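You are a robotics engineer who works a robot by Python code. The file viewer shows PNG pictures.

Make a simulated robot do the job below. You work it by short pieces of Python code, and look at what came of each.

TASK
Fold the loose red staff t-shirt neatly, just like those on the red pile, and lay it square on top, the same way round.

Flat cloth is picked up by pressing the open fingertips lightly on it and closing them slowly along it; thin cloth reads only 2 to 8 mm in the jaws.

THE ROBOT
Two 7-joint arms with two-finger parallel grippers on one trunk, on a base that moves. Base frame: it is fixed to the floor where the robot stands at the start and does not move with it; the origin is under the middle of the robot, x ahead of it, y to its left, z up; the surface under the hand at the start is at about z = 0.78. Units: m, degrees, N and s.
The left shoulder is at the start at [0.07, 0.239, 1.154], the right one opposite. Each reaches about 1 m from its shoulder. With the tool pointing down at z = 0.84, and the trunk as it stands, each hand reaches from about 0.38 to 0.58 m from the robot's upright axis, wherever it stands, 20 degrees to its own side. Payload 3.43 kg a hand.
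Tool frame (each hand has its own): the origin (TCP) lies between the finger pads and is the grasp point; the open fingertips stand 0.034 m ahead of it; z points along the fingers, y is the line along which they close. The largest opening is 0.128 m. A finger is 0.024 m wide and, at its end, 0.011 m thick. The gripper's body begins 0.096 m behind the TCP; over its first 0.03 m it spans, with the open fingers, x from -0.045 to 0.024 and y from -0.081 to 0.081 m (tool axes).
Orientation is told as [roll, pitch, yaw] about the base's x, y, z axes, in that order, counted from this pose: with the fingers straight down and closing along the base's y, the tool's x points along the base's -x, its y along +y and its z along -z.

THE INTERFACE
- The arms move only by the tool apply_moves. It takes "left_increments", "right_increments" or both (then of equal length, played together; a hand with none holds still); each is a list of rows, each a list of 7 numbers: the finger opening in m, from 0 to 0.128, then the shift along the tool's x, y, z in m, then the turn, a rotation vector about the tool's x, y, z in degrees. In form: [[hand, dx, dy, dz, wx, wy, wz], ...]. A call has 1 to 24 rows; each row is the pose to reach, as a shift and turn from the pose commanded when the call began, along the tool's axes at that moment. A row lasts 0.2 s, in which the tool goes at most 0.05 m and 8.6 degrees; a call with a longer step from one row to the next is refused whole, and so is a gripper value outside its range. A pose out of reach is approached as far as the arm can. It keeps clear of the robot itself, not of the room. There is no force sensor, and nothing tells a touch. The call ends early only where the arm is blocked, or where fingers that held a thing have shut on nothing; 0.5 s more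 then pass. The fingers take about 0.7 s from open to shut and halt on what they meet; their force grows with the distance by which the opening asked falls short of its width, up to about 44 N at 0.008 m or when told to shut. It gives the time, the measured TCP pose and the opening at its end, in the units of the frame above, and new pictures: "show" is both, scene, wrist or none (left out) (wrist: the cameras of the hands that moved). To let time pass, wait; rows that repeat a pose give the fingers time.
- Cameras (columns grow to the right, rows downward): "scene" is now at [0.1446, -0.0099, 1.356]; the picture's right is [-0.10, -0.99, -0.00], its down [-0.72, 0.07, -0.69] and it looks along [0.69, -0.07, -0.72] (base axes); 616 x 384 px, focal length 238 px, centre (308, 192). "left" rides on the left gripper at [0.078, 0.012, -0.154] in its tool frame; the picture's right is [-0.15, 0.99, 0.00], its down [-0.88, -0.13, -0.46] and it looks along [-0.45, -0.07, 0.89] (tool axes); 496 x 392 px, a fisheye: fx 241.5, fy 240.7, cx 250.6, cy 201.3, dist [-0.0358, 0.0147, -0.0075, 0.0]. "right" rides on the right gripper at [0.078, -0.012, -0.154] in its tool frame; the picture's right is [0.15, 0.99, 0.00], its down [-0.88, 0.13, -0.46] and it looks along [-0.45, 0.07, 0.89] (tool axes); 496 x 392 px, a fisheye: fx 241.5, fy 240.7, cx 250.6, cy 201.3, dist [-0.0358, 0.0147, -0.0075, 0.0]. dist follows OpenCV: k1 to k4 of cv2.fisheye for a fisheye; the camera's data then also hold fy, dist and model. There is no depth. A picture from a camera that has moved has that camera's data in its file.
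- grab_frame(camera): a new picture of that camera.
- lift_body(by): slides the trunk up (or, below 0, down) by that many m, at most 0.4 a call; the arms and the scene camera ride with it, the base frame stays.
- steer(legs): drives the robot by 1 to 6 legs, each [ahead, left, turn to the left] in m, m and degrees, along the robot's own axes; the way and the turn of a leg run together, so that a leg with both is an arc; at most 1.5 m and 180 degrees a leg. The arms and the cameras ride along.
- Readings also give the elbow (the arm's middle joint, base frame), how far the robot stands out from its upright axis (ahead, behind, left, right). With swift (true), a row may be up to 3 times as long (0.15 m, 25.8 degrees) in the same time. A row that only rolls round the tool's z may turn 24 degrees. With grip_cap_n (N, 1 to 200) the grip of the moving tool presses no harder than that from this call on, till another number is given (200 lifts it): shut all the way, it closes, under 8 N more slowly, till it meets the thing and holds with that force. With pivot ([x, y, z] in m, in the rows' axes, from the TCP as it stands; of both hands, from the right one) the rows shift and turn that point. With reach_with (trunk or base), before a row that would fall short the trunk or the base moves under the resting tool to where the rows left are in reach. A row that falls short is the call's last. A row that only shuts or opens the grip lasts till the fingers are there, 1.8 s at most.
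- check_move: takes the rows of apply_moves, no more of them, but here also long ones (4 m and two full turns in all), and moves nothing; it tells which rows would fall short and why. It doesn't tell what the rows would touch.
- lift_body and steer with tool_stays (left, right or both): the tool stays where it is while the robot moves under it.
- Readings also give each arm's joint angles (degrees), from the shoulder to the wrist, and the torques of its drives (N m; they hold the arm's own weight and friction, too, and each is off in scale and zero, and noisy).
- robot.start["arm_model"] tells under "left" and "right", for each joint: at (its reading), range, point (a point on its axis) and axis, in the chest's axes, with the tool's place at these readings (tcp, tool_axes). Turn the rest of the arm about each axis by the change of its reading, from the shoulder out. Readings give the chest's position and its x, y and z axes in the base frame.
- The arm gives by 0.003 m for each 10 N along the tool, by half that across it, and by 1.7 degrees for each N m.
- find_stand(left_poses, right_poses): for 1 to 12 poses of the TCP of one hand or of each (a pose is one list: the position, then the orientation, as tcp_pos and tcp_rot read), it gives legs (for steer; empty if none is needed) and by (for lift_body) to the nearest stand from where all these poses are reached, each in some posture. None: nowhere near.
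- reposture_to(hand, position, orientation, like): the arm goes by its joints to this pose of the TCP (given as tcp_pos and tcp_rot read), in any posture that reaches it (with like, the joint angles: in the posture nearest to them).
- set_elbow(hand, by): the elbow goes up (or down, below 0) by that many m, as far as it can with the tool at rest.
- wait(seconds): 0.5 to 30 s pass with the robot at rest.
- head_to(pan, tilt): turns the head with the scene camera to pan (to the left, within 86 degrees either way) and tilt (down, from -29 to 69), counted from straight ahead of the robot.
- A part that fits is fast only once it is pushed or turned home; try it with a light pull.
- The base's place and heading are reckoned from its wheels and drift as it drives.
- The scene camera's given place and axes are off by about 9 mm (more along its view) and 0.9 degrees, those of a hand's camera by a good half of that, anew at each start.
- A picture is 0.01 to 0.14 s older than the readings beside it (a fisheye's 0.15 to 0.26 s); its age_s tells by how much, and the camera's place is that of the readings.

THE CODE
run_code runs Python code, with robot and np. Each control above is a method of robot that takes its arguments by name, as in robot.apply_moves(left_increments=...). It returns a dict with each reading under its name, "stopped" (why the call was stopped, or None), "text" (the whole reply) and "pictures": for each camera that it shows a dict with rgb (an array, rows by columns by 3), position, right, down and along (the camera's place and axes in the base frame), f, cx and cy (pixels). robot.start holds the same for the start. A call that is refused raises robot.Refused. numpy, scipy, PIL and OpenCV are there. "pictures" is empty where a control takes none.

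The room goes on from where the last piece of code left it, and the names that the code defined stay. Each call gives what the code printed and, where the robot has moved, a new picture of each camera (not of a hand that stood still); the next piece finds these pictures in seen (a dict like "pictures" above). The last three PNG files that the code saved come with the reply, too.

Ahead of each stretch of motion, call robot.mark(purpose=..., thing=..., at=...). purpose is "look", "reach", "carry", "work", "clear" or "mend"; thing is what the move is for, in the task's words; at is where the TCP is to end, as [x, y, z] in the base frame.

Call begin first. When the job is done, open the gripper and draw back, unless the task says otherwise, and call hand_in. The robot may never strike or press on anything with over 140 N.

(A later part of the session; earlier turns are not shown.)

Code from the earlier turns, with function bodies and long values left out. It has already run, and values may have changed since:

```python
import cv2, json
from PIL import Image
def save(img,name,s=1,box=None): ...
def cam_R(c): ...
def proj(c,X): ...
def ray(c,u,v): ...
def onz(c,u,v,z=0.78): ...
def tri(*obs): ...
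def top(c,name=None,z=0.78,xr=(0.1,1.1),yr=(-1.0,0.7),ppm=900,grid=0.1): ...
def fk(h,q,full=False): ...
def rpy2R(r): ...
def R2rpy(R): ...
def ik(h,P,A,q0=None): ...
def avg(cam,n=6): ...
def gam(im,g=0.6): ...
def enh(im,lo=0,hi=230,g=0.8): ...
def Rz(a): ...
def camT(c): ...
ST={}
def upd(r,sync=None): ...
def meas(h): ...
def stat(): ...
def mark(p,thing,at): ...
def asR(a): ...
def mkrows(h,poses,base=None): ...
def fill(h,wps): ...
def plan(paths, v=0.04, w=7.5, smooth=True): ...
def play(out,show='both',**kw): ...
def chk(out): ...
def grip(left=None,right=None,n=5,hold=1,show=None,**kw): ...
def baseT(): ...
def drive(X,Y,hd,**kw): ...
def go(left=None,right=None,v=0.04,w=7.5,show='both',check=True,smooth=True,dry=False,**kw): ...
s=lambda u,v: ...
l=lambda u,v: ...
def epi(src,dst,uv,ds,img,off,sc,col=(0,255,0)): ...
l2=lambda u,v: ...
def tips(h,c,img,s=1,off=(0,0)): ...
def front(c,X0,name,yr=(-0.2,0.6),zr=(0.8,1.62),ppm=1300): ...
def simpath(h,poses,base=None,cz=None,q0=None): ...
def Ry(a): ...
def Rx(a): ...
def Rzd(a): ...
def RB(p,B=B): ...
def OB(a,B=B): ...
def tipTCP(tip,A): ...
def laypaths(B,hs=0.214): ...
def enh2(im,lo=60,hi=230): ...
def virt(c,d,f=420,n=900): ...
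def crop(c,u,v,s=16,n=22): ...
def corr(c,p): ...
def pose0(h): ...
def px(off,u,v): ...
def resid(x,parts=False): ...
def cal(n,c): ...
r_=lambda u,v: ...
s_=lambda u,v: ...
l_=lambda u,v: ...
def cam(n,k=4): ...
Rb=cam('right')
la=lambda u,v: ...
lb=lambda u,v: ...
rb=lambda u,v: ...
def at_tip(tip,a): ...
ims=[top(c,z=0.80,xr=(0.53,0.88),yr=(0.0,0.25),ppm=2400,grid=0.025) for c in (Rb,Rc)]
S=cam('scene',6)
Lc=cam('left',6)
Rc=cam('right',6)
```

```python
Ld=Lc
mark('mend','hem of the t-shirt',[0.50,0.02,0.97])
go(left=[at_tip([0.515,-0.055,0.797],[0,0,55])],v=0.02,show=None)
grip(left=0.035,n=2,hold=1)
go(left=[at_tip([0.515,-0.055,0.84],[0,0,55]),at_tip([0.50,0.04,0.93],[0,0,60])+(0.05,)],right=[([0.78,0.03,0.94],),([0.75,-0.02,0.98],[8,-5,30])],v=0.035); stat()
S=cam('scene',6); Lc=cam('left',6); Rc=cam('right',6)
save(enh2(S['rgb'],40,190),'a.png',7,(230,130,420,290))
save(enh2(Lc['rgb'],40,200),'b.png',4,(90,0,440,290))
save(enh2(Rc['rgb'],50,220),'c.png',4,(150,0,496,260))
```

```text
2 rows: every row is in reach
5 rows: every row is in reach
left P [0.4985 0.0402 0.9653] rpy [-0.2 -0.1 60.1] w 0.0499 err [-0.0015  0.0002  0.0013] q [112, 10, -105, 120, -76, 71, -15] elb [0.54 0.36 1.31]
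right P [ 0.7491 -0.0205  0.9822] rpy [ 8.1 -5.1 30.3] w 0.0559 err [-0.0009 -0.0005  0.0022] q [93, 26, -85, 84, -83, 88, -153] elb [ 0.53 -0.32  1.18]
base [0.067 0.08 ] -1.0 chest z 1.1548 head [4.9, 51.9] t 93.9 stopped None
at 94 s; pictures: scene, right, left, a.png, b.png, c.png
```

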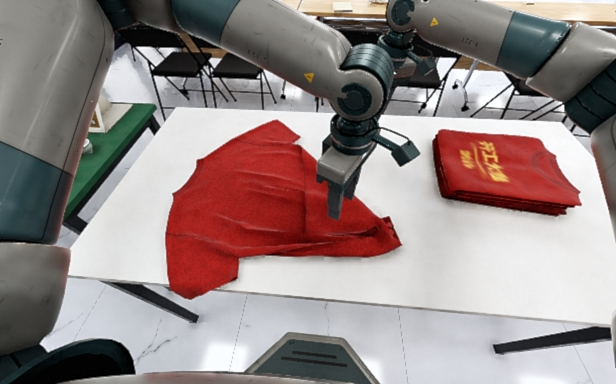

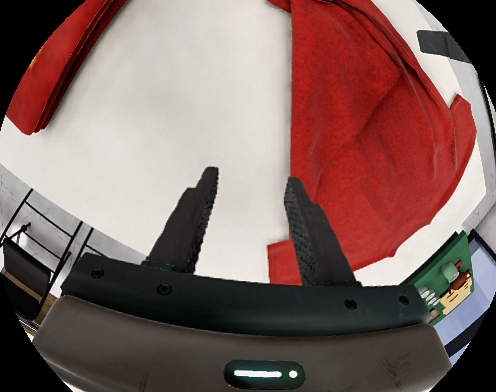

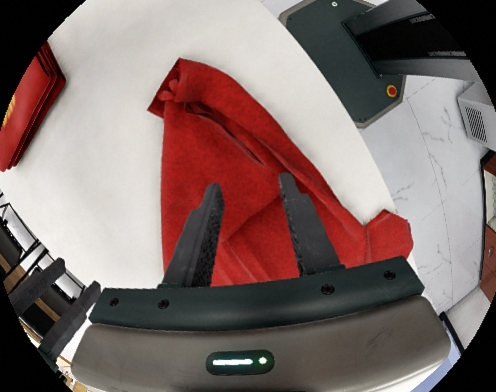

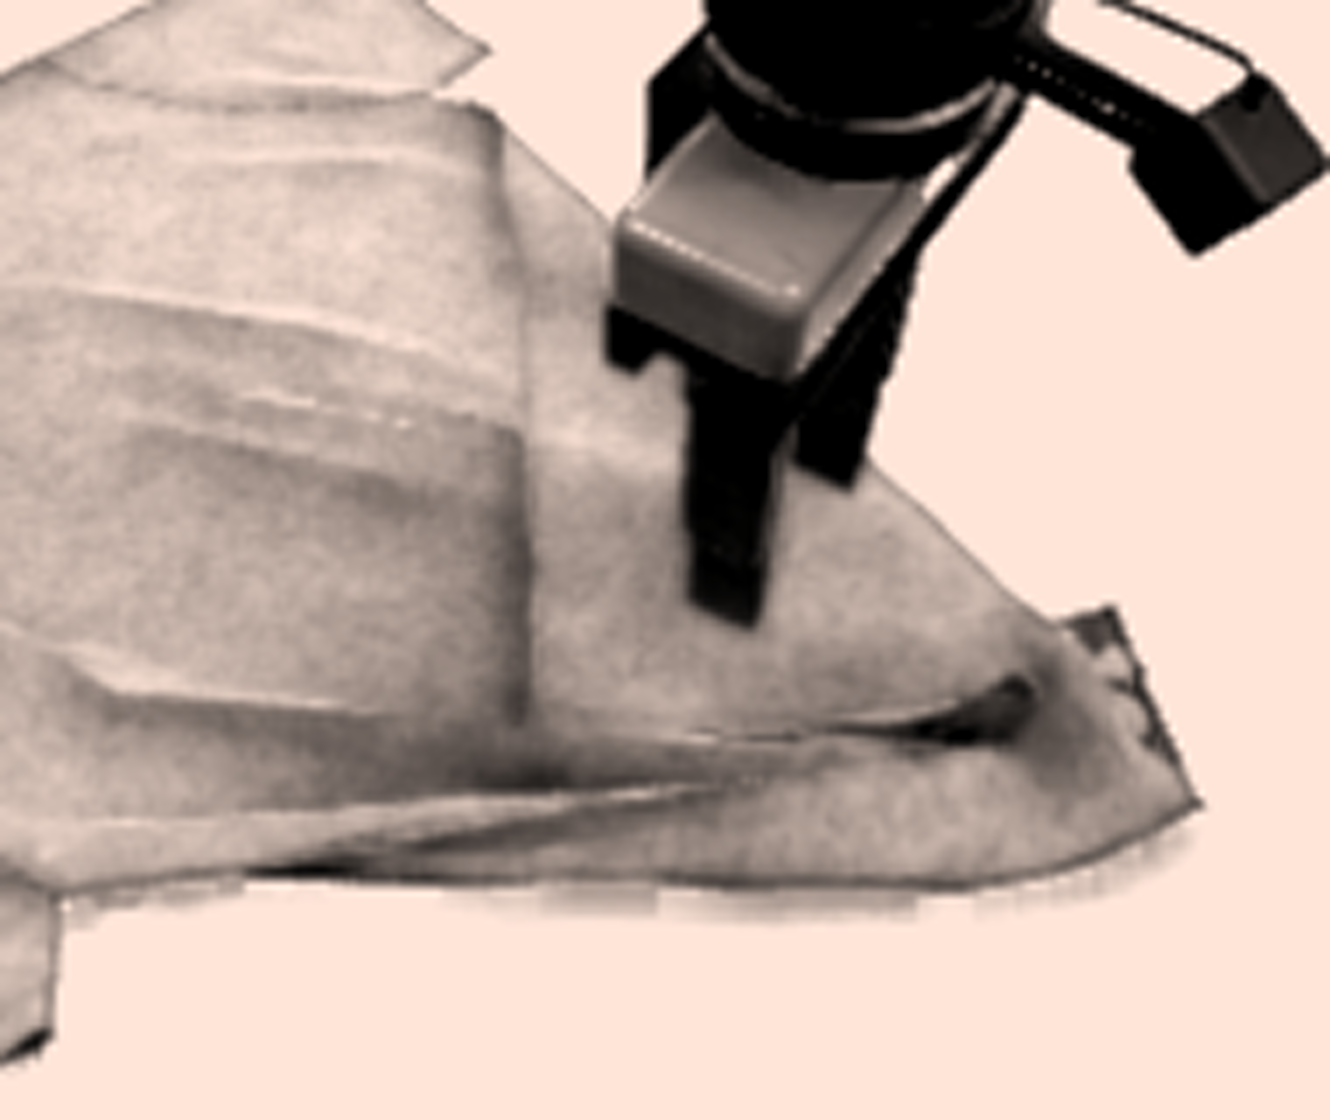

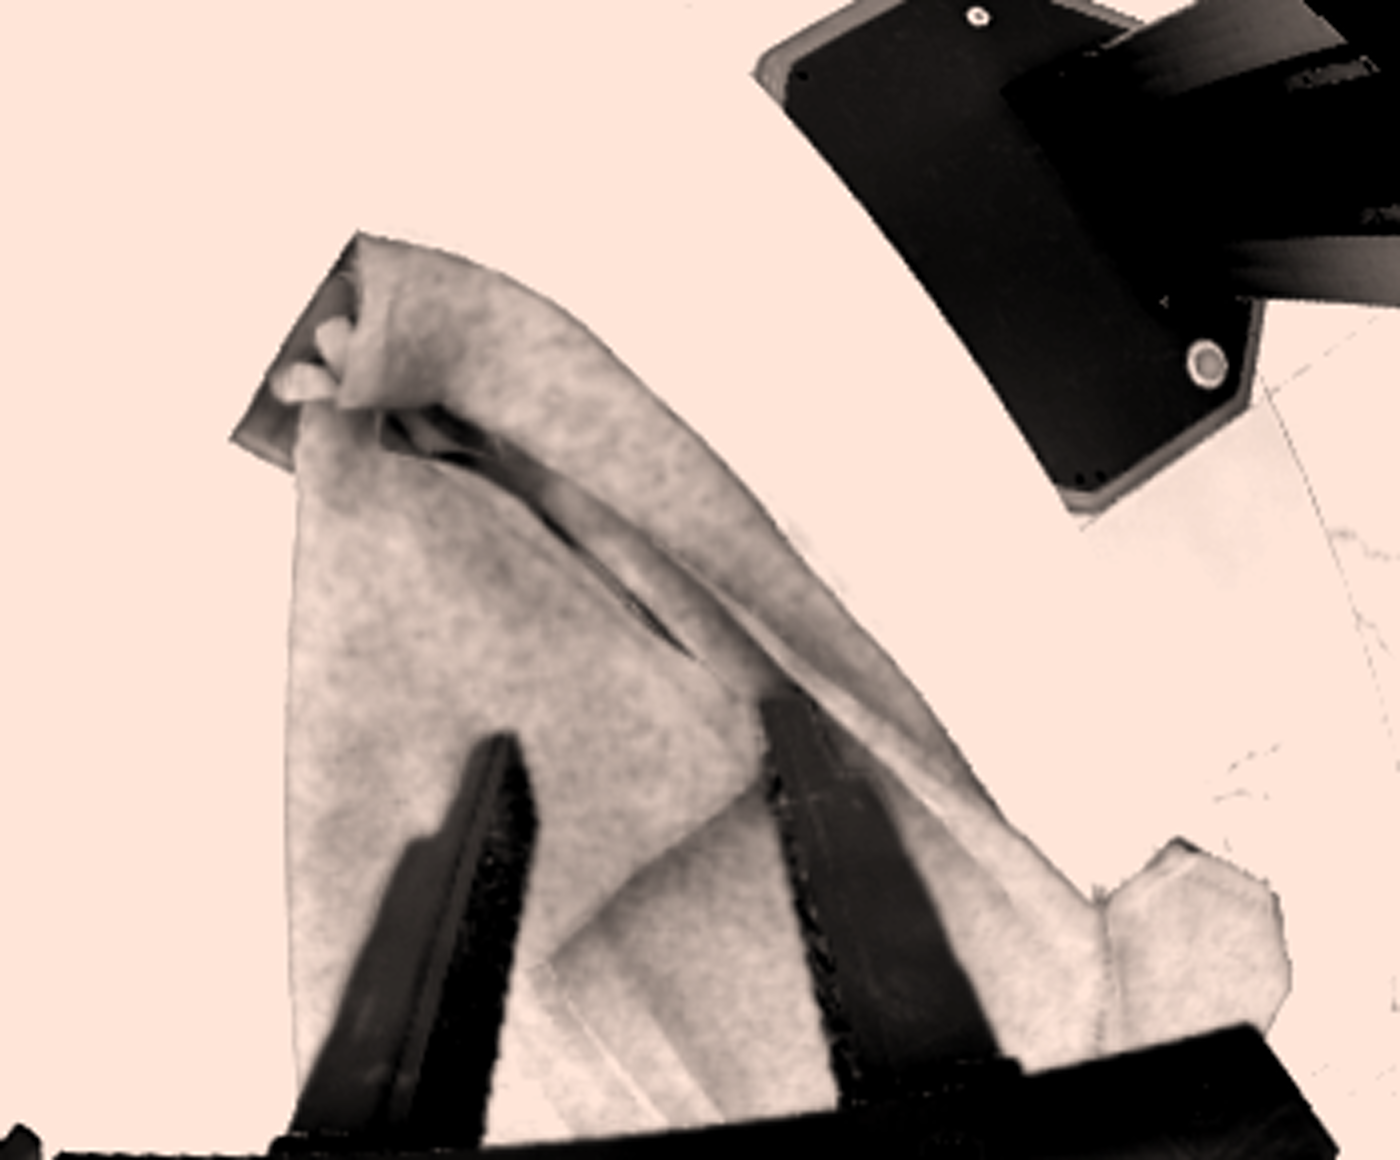

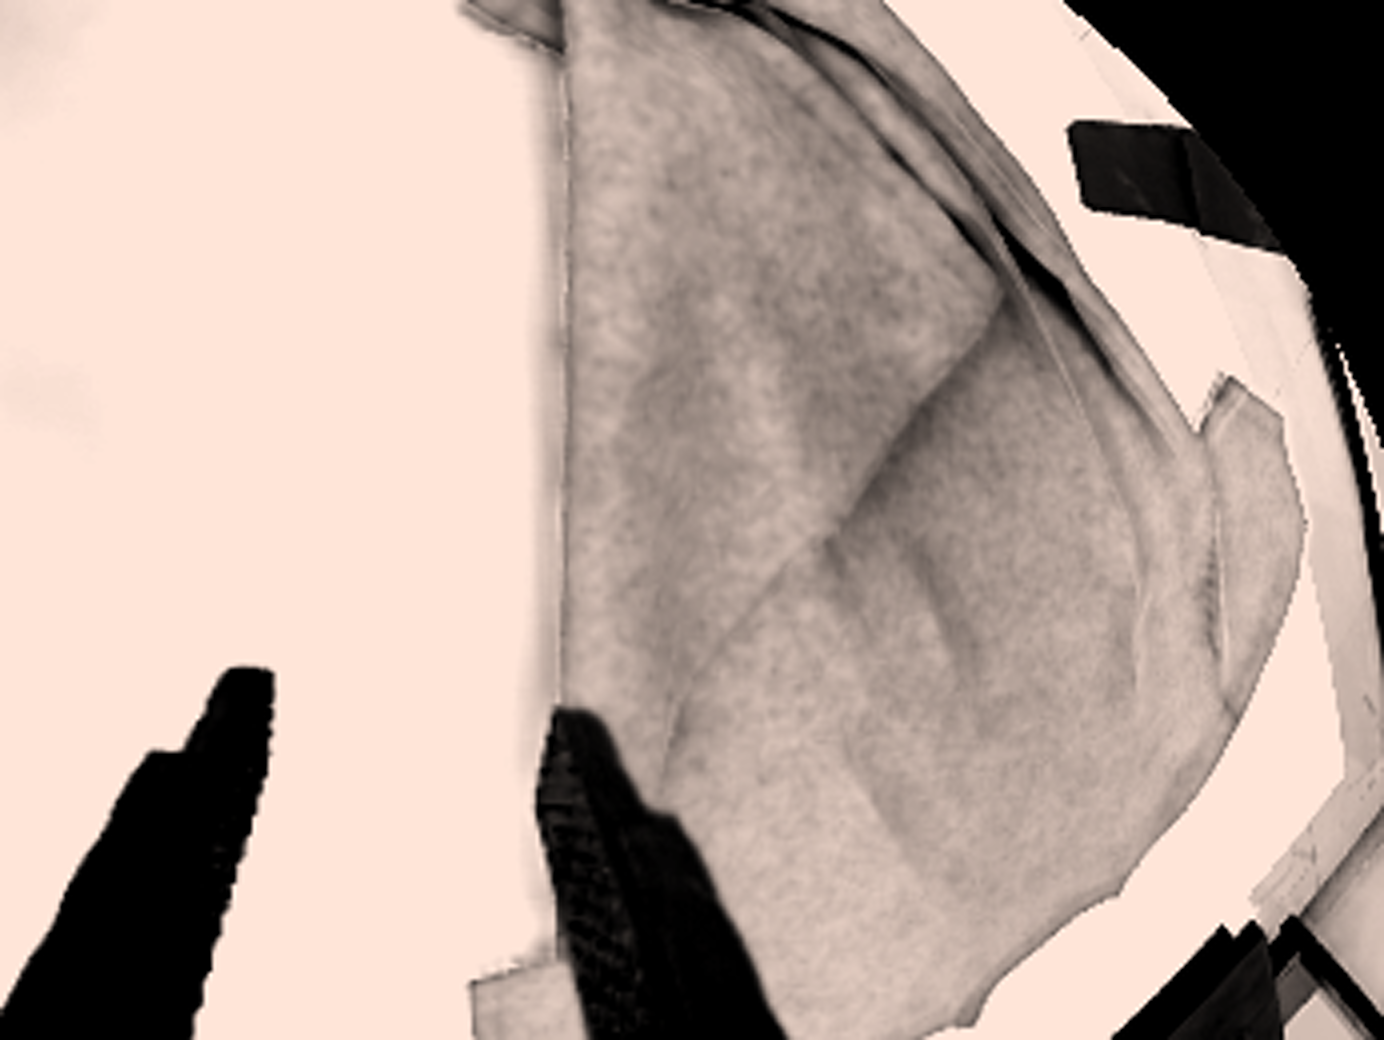

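```python
ims=[top(c,z=0.795,xr=(0.42,0.66),yr=(-0.15,0.25),ppm=2400,grid=0.05) for c in (Lc,Rc)]
Image.fromarray(enh2(np.vstack(ims),40,220)).save('a.png')
top(S,'b.png',z=0.783,xr=(0.3,1.05),yr=(-0.2,0.65),ppm=1400)
save(enh2(Lc['rgb'],30,200),'c.png',12,(140,50,240,140))
```

```text
at 94 s; pictures: a.png, b.png, c.png
```

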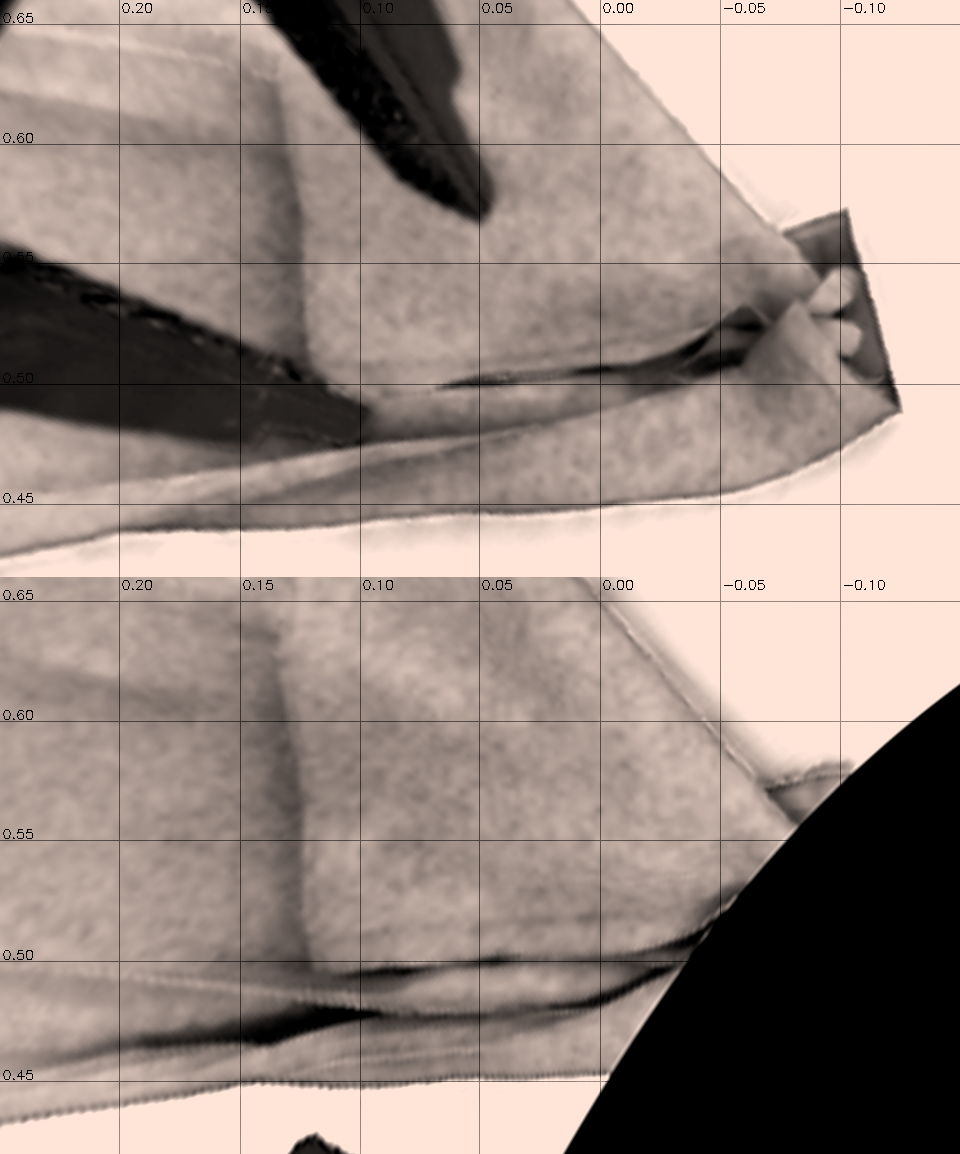

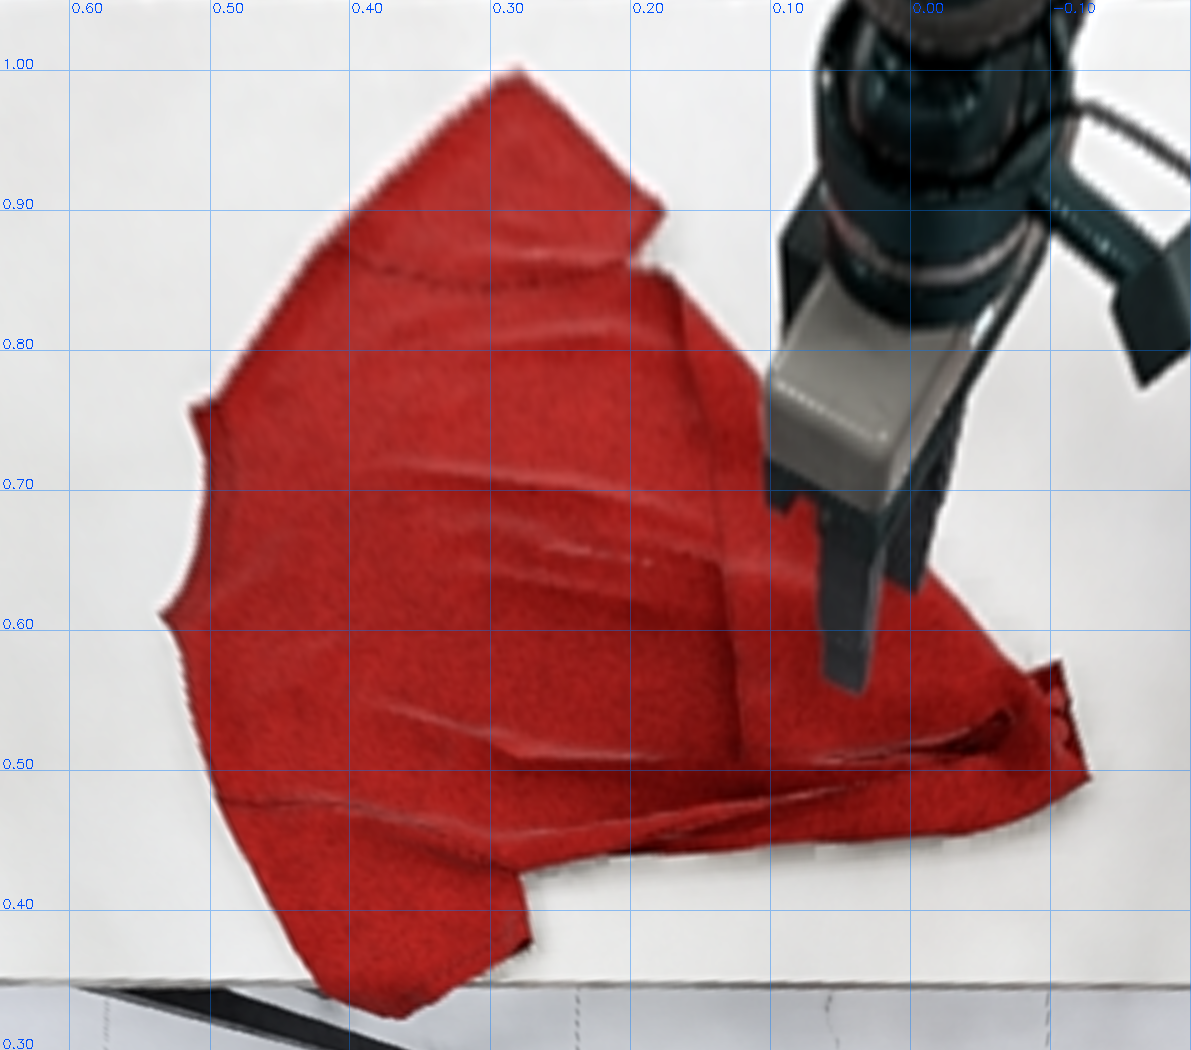

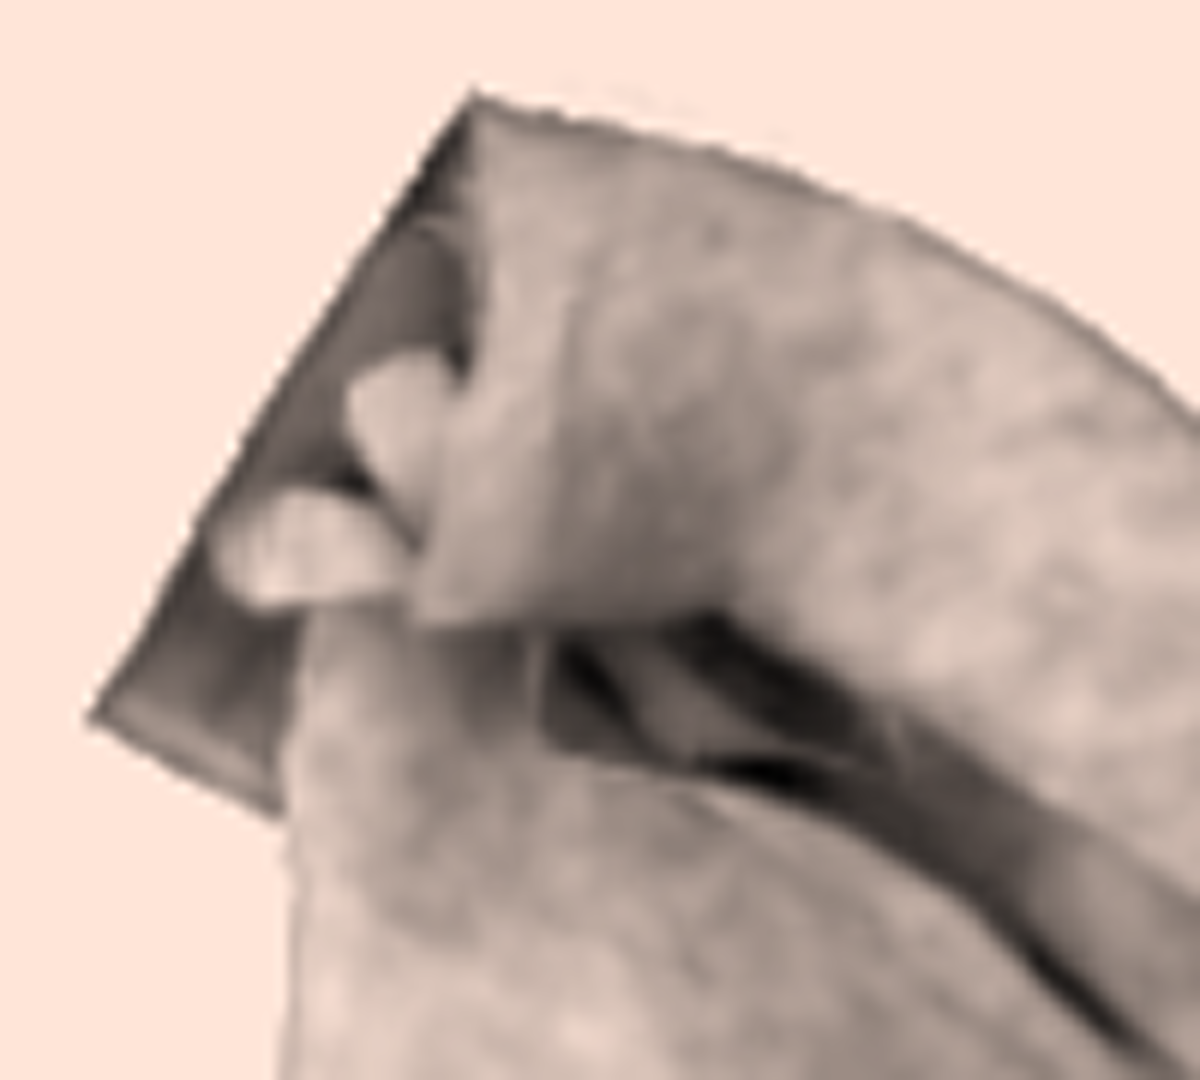

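```python
from scipy.ndimage import gaussian_filter, uniform_filter
def warp(c,z,xr,yr,ppm):
    xs=np.arange(xr[1],xr[0],-1/ppm); ys=np.arange(yr[1],yr[0],-1/ppm)
    X=np.stack([*np.meshgrid(xs,ys,indexing='ij'),np.full((len(xs),len(ys)),z)],-1)
    uv=proj(c,X).astype(np.float32)
    g=np.log(c['rgb'][...,0].astype(np.float32)+10)
    return cv2.remap(g,uv[...,0],uv[...,1],cv2.INTER_CUBIC)
def hmap(cs,xr,yr,name,zs=np.arange(0.775,0.83,0.001),ppm=1000,win=9,hp=5,up=2.5,vr=(0.775,0.82)):
    sc=[]
    for z in zs:
        W=[warp(c,z,xr,yr,ppm) for c in cs]; W=[np.clip(gaussian_filter(w,0.8)-gaussian_filter(w,hp),-.05,.05) for w in W]; s=0;n=0
        for i in range(len(W)):
            for j in range(i):
                a,b=W[i],W[j]; s=s+gaussian_filter(a*b,win)/np.sqrt(gaussian_filter(a*a,win)*gaussian_filter(b*b,win)+1e-12); n+=1
        sc.append(s/n)
    sc=np.array(sc); Z=zs[sc.argmax(0)]; Q=sc.max(0)
    col=cv2.applyColorMap(np.clip((Z-vr[0])/(vr[1]-vr[0])*255,0,255).astype(np.uint8),cv2.COLORMAP_TURBO)[...,::-1].copy(); col[Q<0.3]=0
    col=cv2.resize(col,None,fx=up,fy=up,interpolation=cv2.INTER_NEAREST)
    ref=top(cs[0],z=0.79,xr=xr,yr=yr,ppm=ppm*up,grid=0.05); ref=cv2.resize(gam(ref,0.7),(col.shape[1],col.shape[0]))
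    o=cv2.addWeighted(col,.4,ref,.6,0); st=int(0.02*ppm)
    for r in range(st//2,Z.shape[0],st):
        for q in range(st//2,Z.shape[1],st):
            if Q[r,q]>0.3: cv2.putText(o,'%d'%round((Z[r,q]-0.78)*1000),(int(q*up)-8,int(r*up)+4),0,.45,(255,255,255),1)
    Image.fromarray(o).save(name); return Z,Q
Z,Q=hmap([Rc,Lc],(0.42,0.68),(-0.14,0.26),'a.png',up=3.2)
Z,Q=hmap([Lc,S],(0.42,0.68),(-0.14,0.26),'b.png',up=3.2,hp=7,win=11)
print('near corner',tri((Lc,140+420/12-.46,50+628/12-.46),(S,230+1045/7-.43,130+648/7-.43)))
```

```text
near corner (array([ 0.5277, -0.0708,  0.8268]), array([0.0051, 0.0051]))
at 94 s; pictures: a.png, b.png
```

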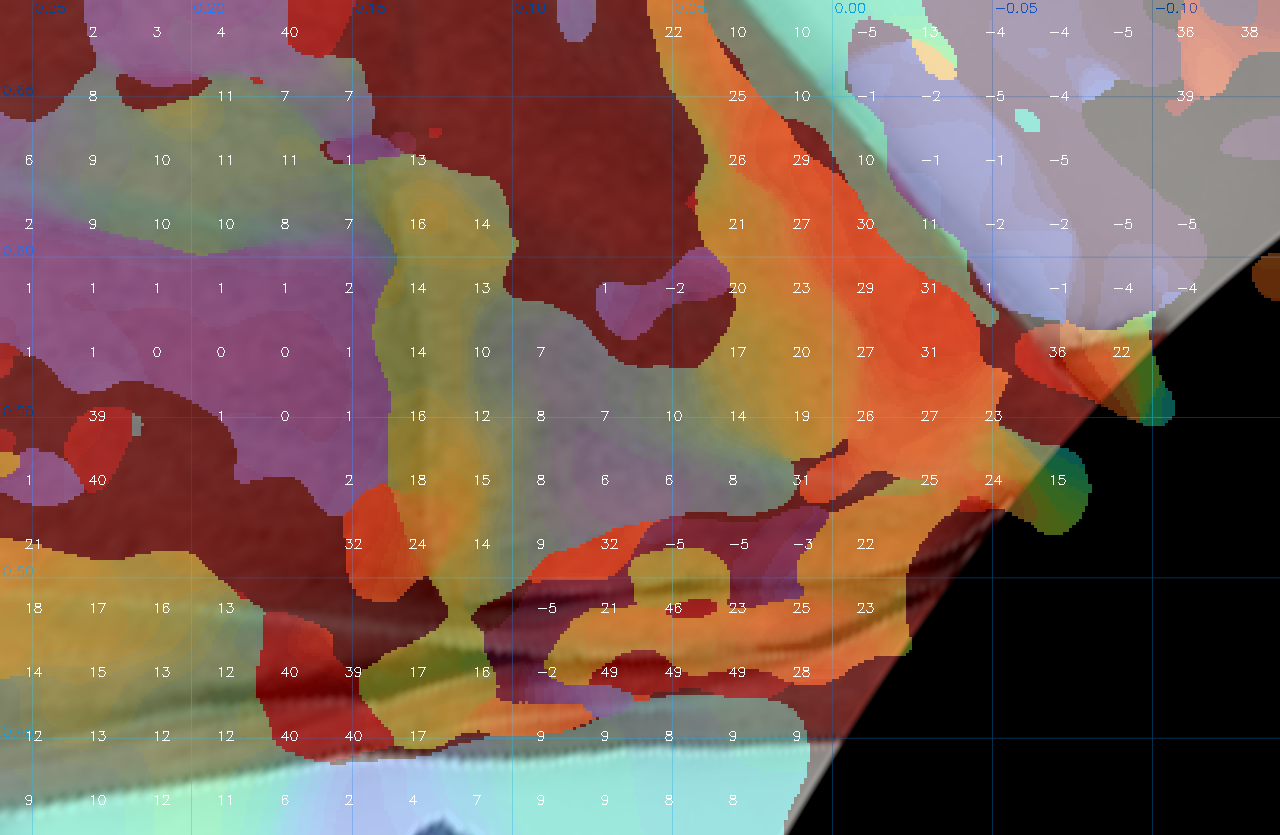

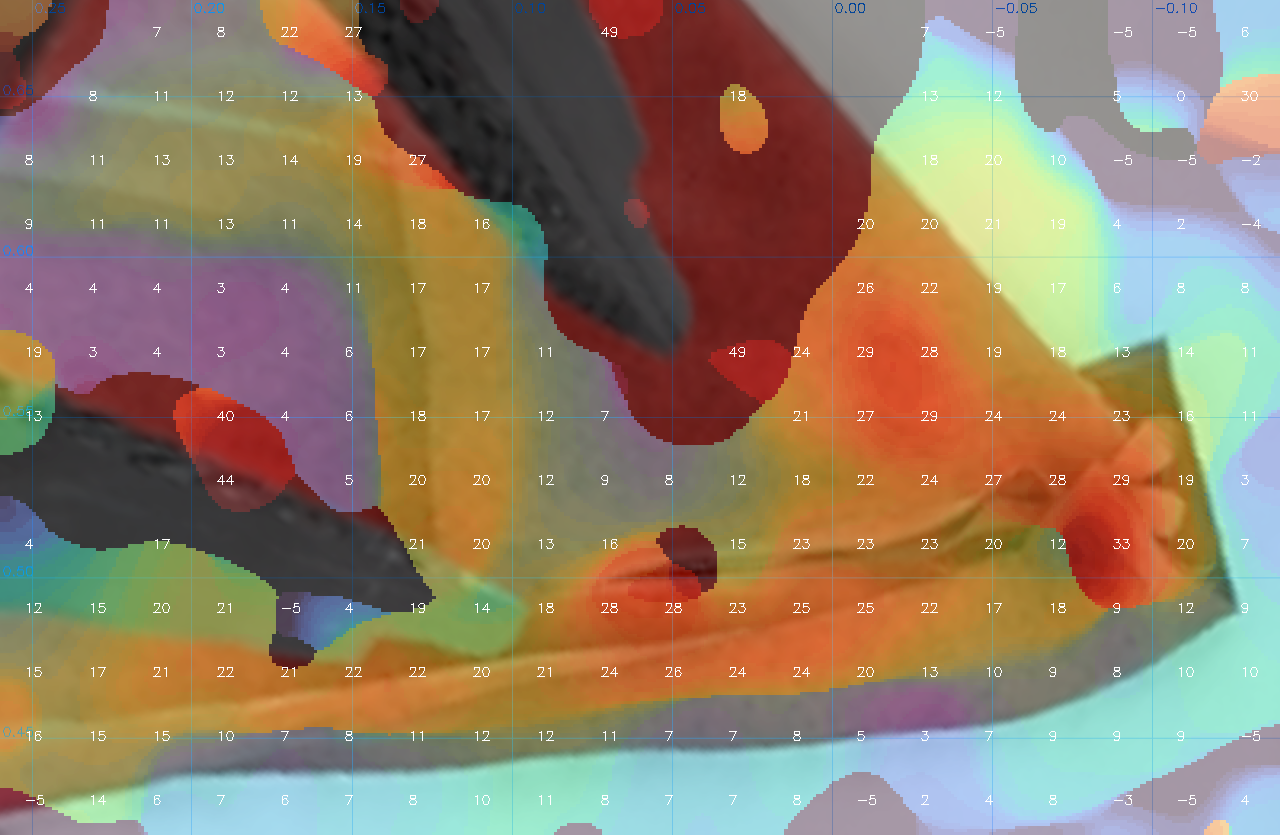

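```python
mark('reach','far hem corner',[0.533,0.113,0.822])
go(left=[([0.47,0.22,0.98],[0,0,60]),([0.45,0.36,0.97],[0,0,60])],right=[([0.68,0.0,0.96],[4,0,15]),at_tip([0.533,0.113,0.835],[0,0,6])+(0.056,)],v=0.04); stat()
Rd=cam('right',6); Ld=cam('left',6)
Z,Q=hmap([Rd,Lc],(0.46,0.6),(0.03,0.2),'a.png',up=6,win=6,hp=4)
Z,Q=hmap([Rd,Rc],(0.46,0.6),(0.03,0.2),'b.png',up=6,win=6,hp=4)
save(enh2(Rd['rgb'],30,200),'c.png',3)
```

```text
11 rows: every row is in reach
left P [0.4489 0.3604 0.9713] rpy [-0.1 -0.1 60. ] w 0.0499 err [-0.0011  0.0004  0.0013] q [119, 62, -113, 144, -80, 81, -41] elb [0.35 0.68 1.25]
right P [0.5323 0.1138 0.8695] rpy [-0.  -0.2  6. ] w 0.0559 err [-0.0007  0.0008  0.0005] q [87, 12, -95, 114, -95, 86, -85] elb [ 0.56 -0.22  1.13]
base [0.067 0.08 ] -1.0 chest z 1.1538 head [4.9, 51.9] t 97.6 stopped None
at 98 s; pictures: scene, right, left, a.png, b.png, c.png
```

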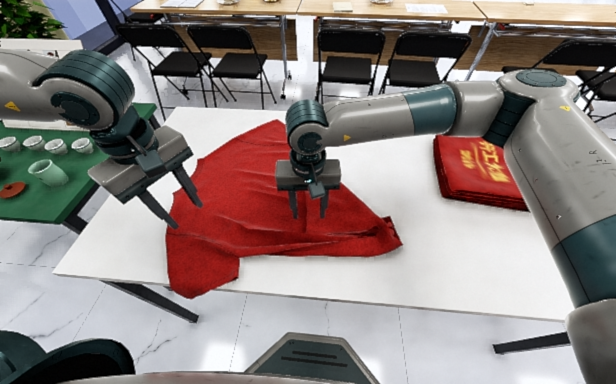

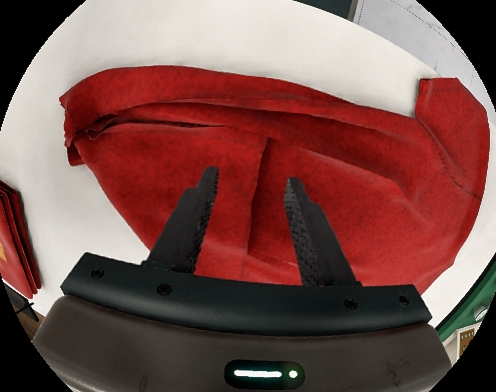

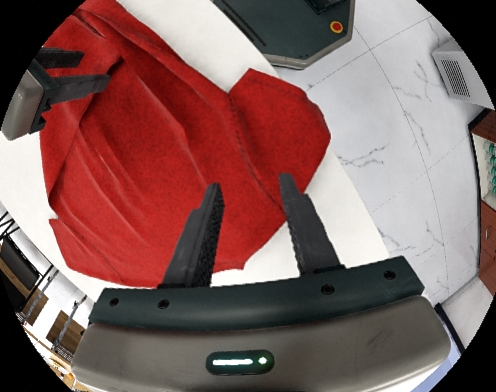

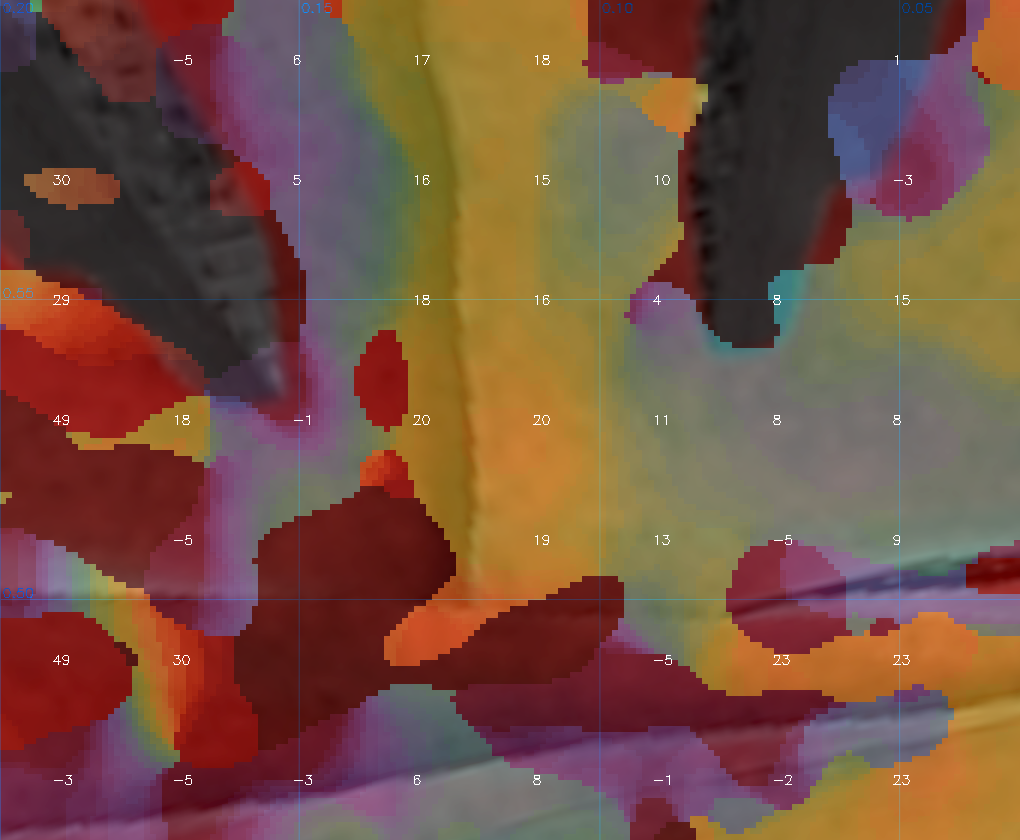

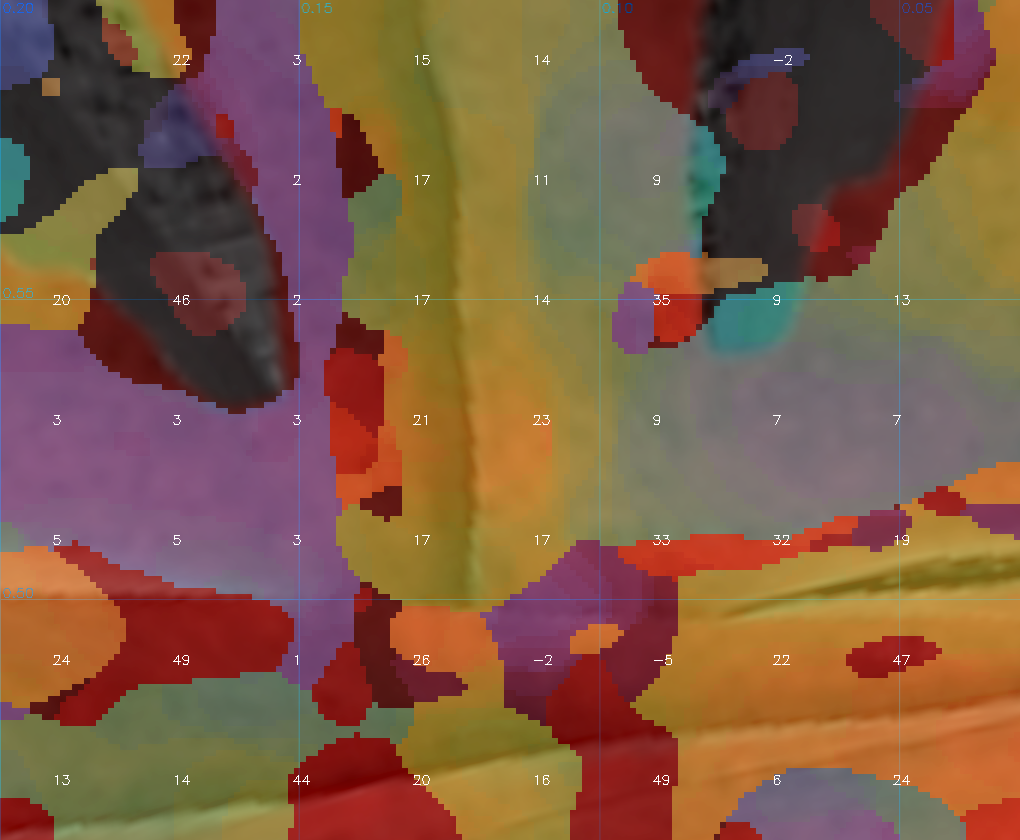

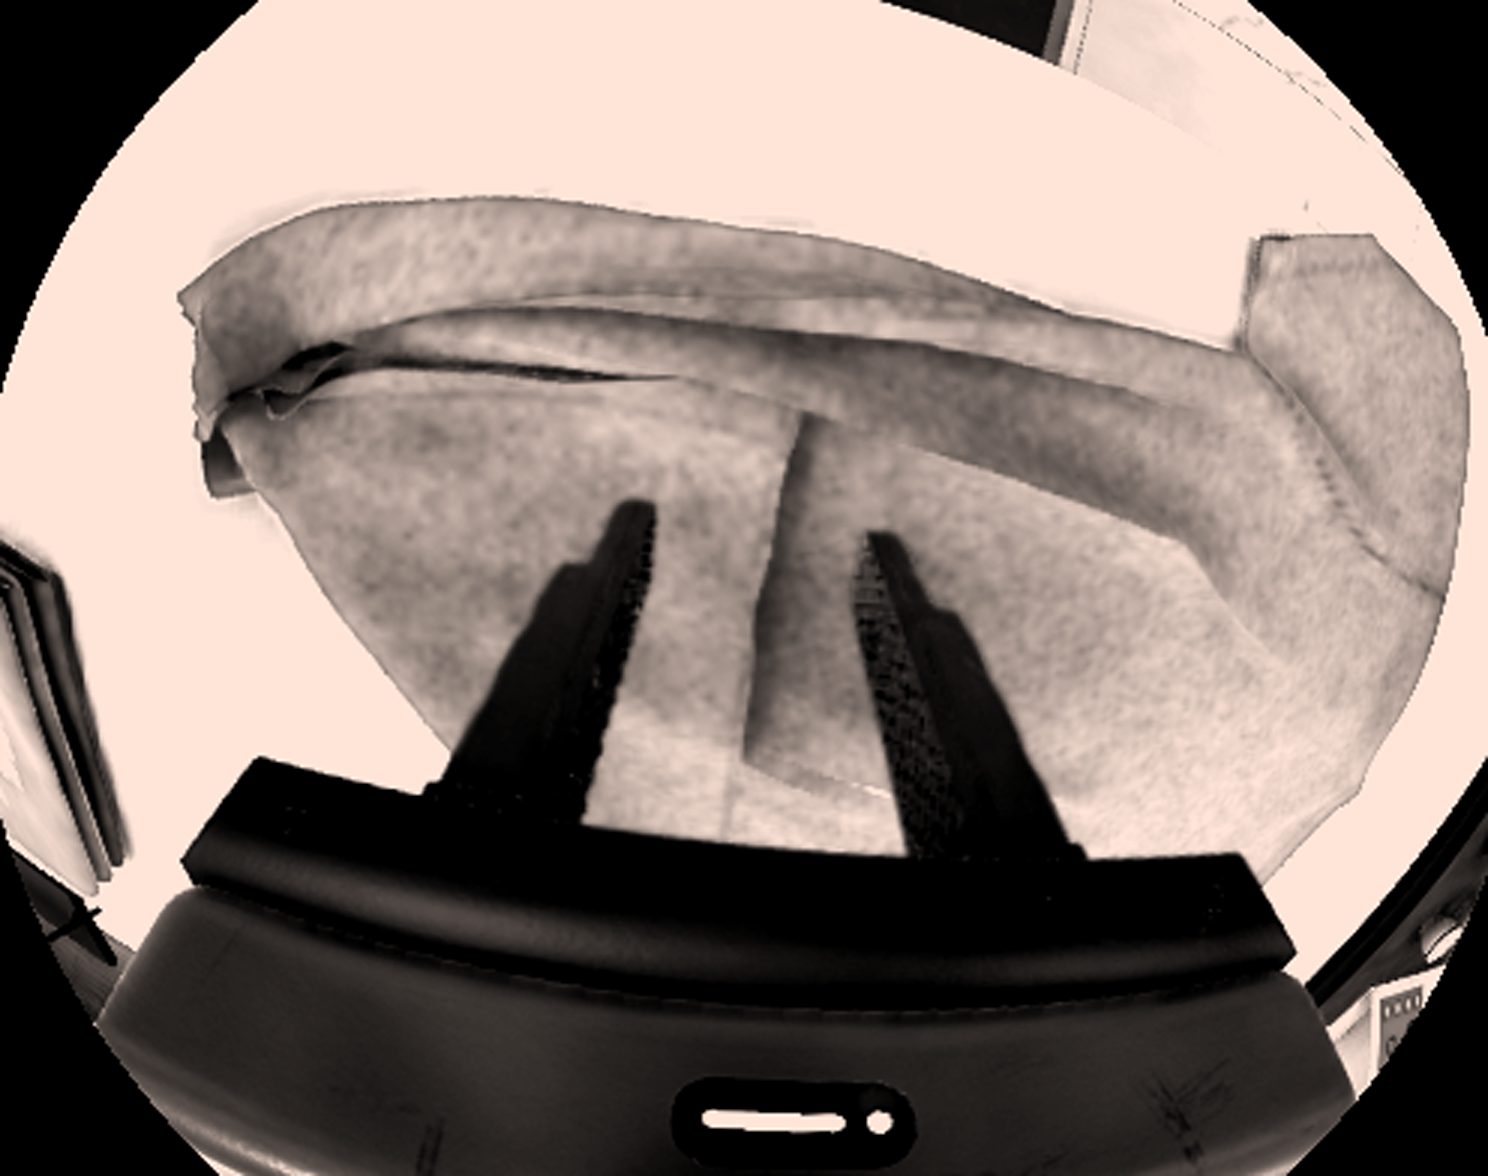

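```python
go(right=[at_tip([0.527,0.111,0.788],[0,0,3])],v=0.018,show=None)
grip(right=0.0,n=5,hold=1); print(ST['right_gripper_width'])
mark('work','far hem corner',[0.84,-0.12,0.86])
go(right=[at_tip([0.54,0.105,0.83],[0,0,3]),at_tip([0.58,0.07,0.89],[0,0,3])],v=0.03); stat()
S=cam('scene'); Le=cam('left')
save(gam(S['rgb'],0.7),'a.png',5,(150,90,440,300))
```

```text
3 rows: every row is in reach
0.0023
5 rows: every row is in reach
left P [0.449  0.3606 0.9713] rpy [-0.1 -0.1 60. ] w 0.0499 err [-0.001   0.0006  0.0013] q [119, 62, -113, 144, -80, 82, -41] elb [0.35 0.68 1.25]
right P [0.5789 0.0697 0.9255] rpy [0. 0. 3.] w 0.0023 err [-0.0011 -0.0003  0.0015] q [92, 18, -91, 111, -88, 88, -91] elb [ 0.55 -0.27  1.17]
base [0.067 0.08 ] -1.0 chest z 1.153 head [4.9, 51.9] t 108.3 stopped None
at 109 s; pictures: scene, right, a.png
```

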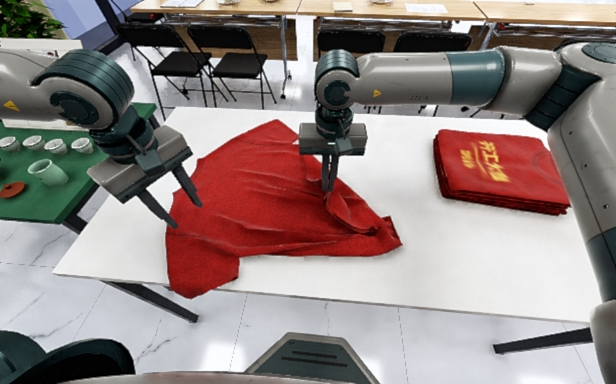

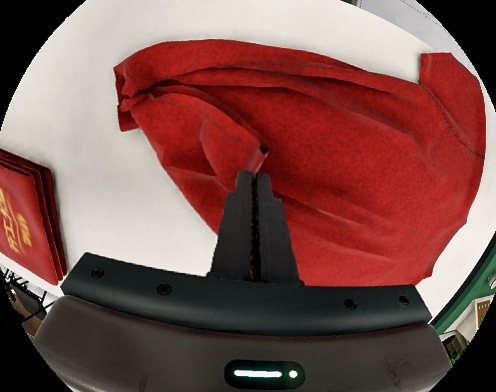

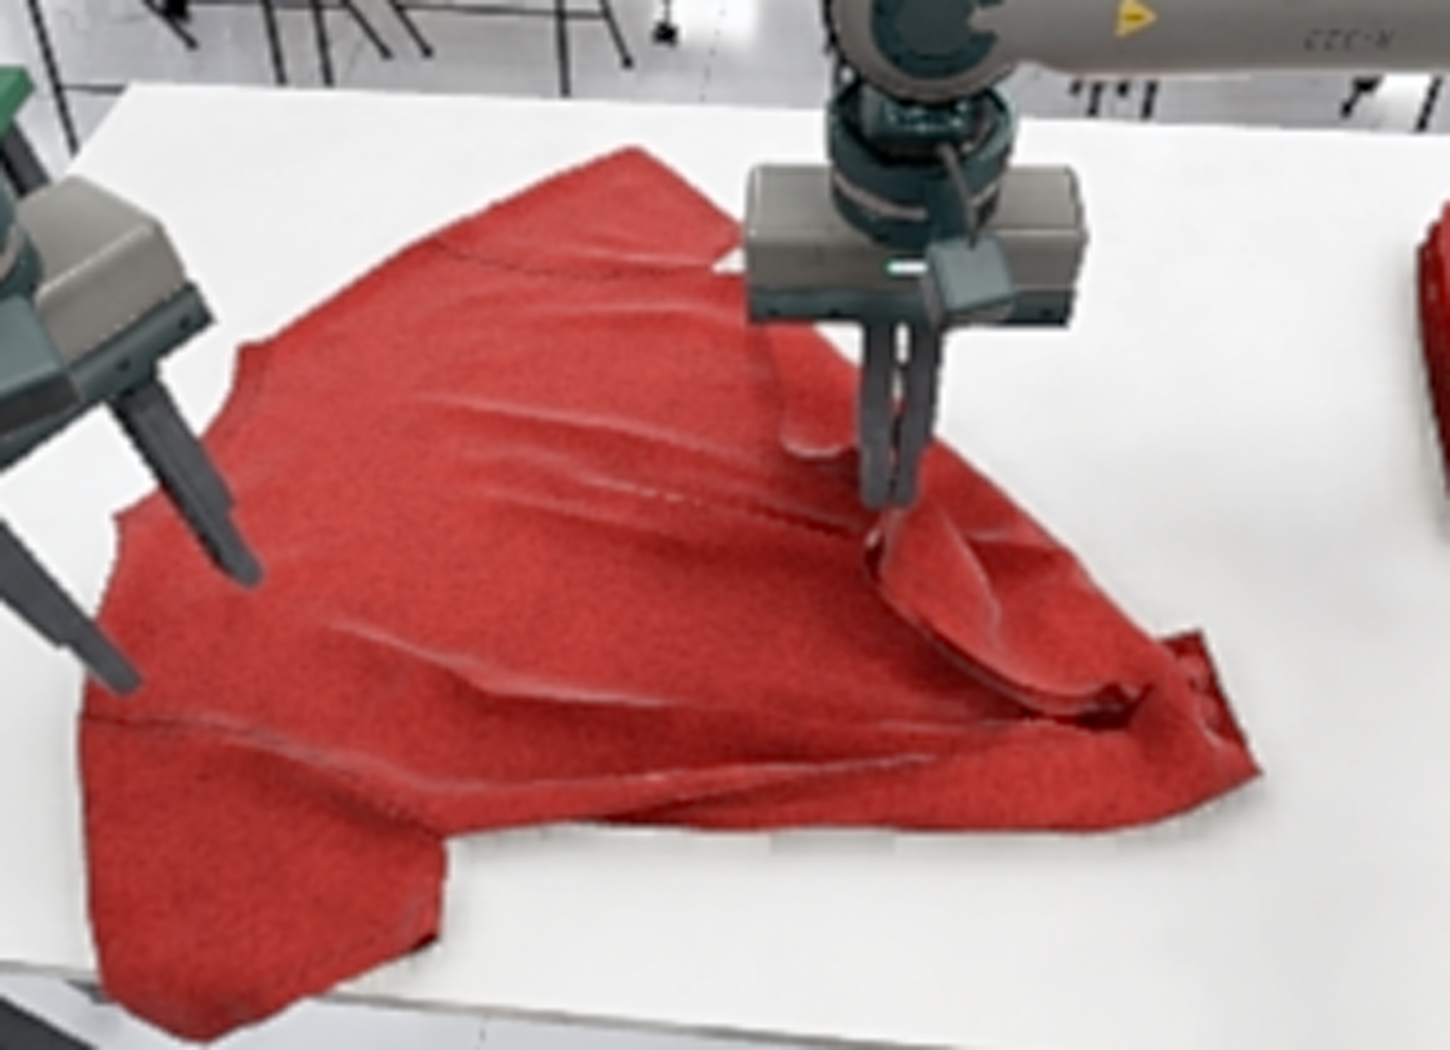

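```python
go(right=[at_tip([0.66,-0.01,0.95],[0,-5,0]),at_tip([0.75,-0.07,0.92],[0,-10,-10]),at_tip([0.795,-0.095,0.86],[0,-12,-15])],
   left=[at_tip([0.47,0.22,0.94],[0,0,60]),at_tip([0.49,0.08,0.93],[0,0,60]),at_tip([0.50,-0.05,0.90],[0,0,60])],v=0.035); stat()
S=cam('scene',6); Lf=cam('left',6); Rf=cam('right',6)
save(gam(S['rgb'],0.7),'a.png',5,(150,90,440,300))
save(enh2(Lf['rgb'],30,200),'b.png',5,(120,40,390,270))
```

```text
12 rows: every row is in reach
left P [ 0.4989 -0.051   0.9344] rpy [-0.  -0.2 60. ] w 0.0499 err [-0.0011 -0.001   0.0004] q [108, -2, -104, 108, -77, 71, -14] elb [0.55 0.27 1.28]
right P [ 0.787  -0.0939  0.8947] rpy [ -0.1 -11.9 -14.8] w 0.0023 err [-0.0011 -0.0007  0.0014] q [90, 29, -94, 87, -102, 83, -107] elb [ 0.52 -0.34  1.15]
base [0.067 0.08 ] -1.0 chest z 1.1536 head [4.9, 51.9] t 112.3 stopped None
at 112 s; pictures: scene, right, left, a.png, b.png
```

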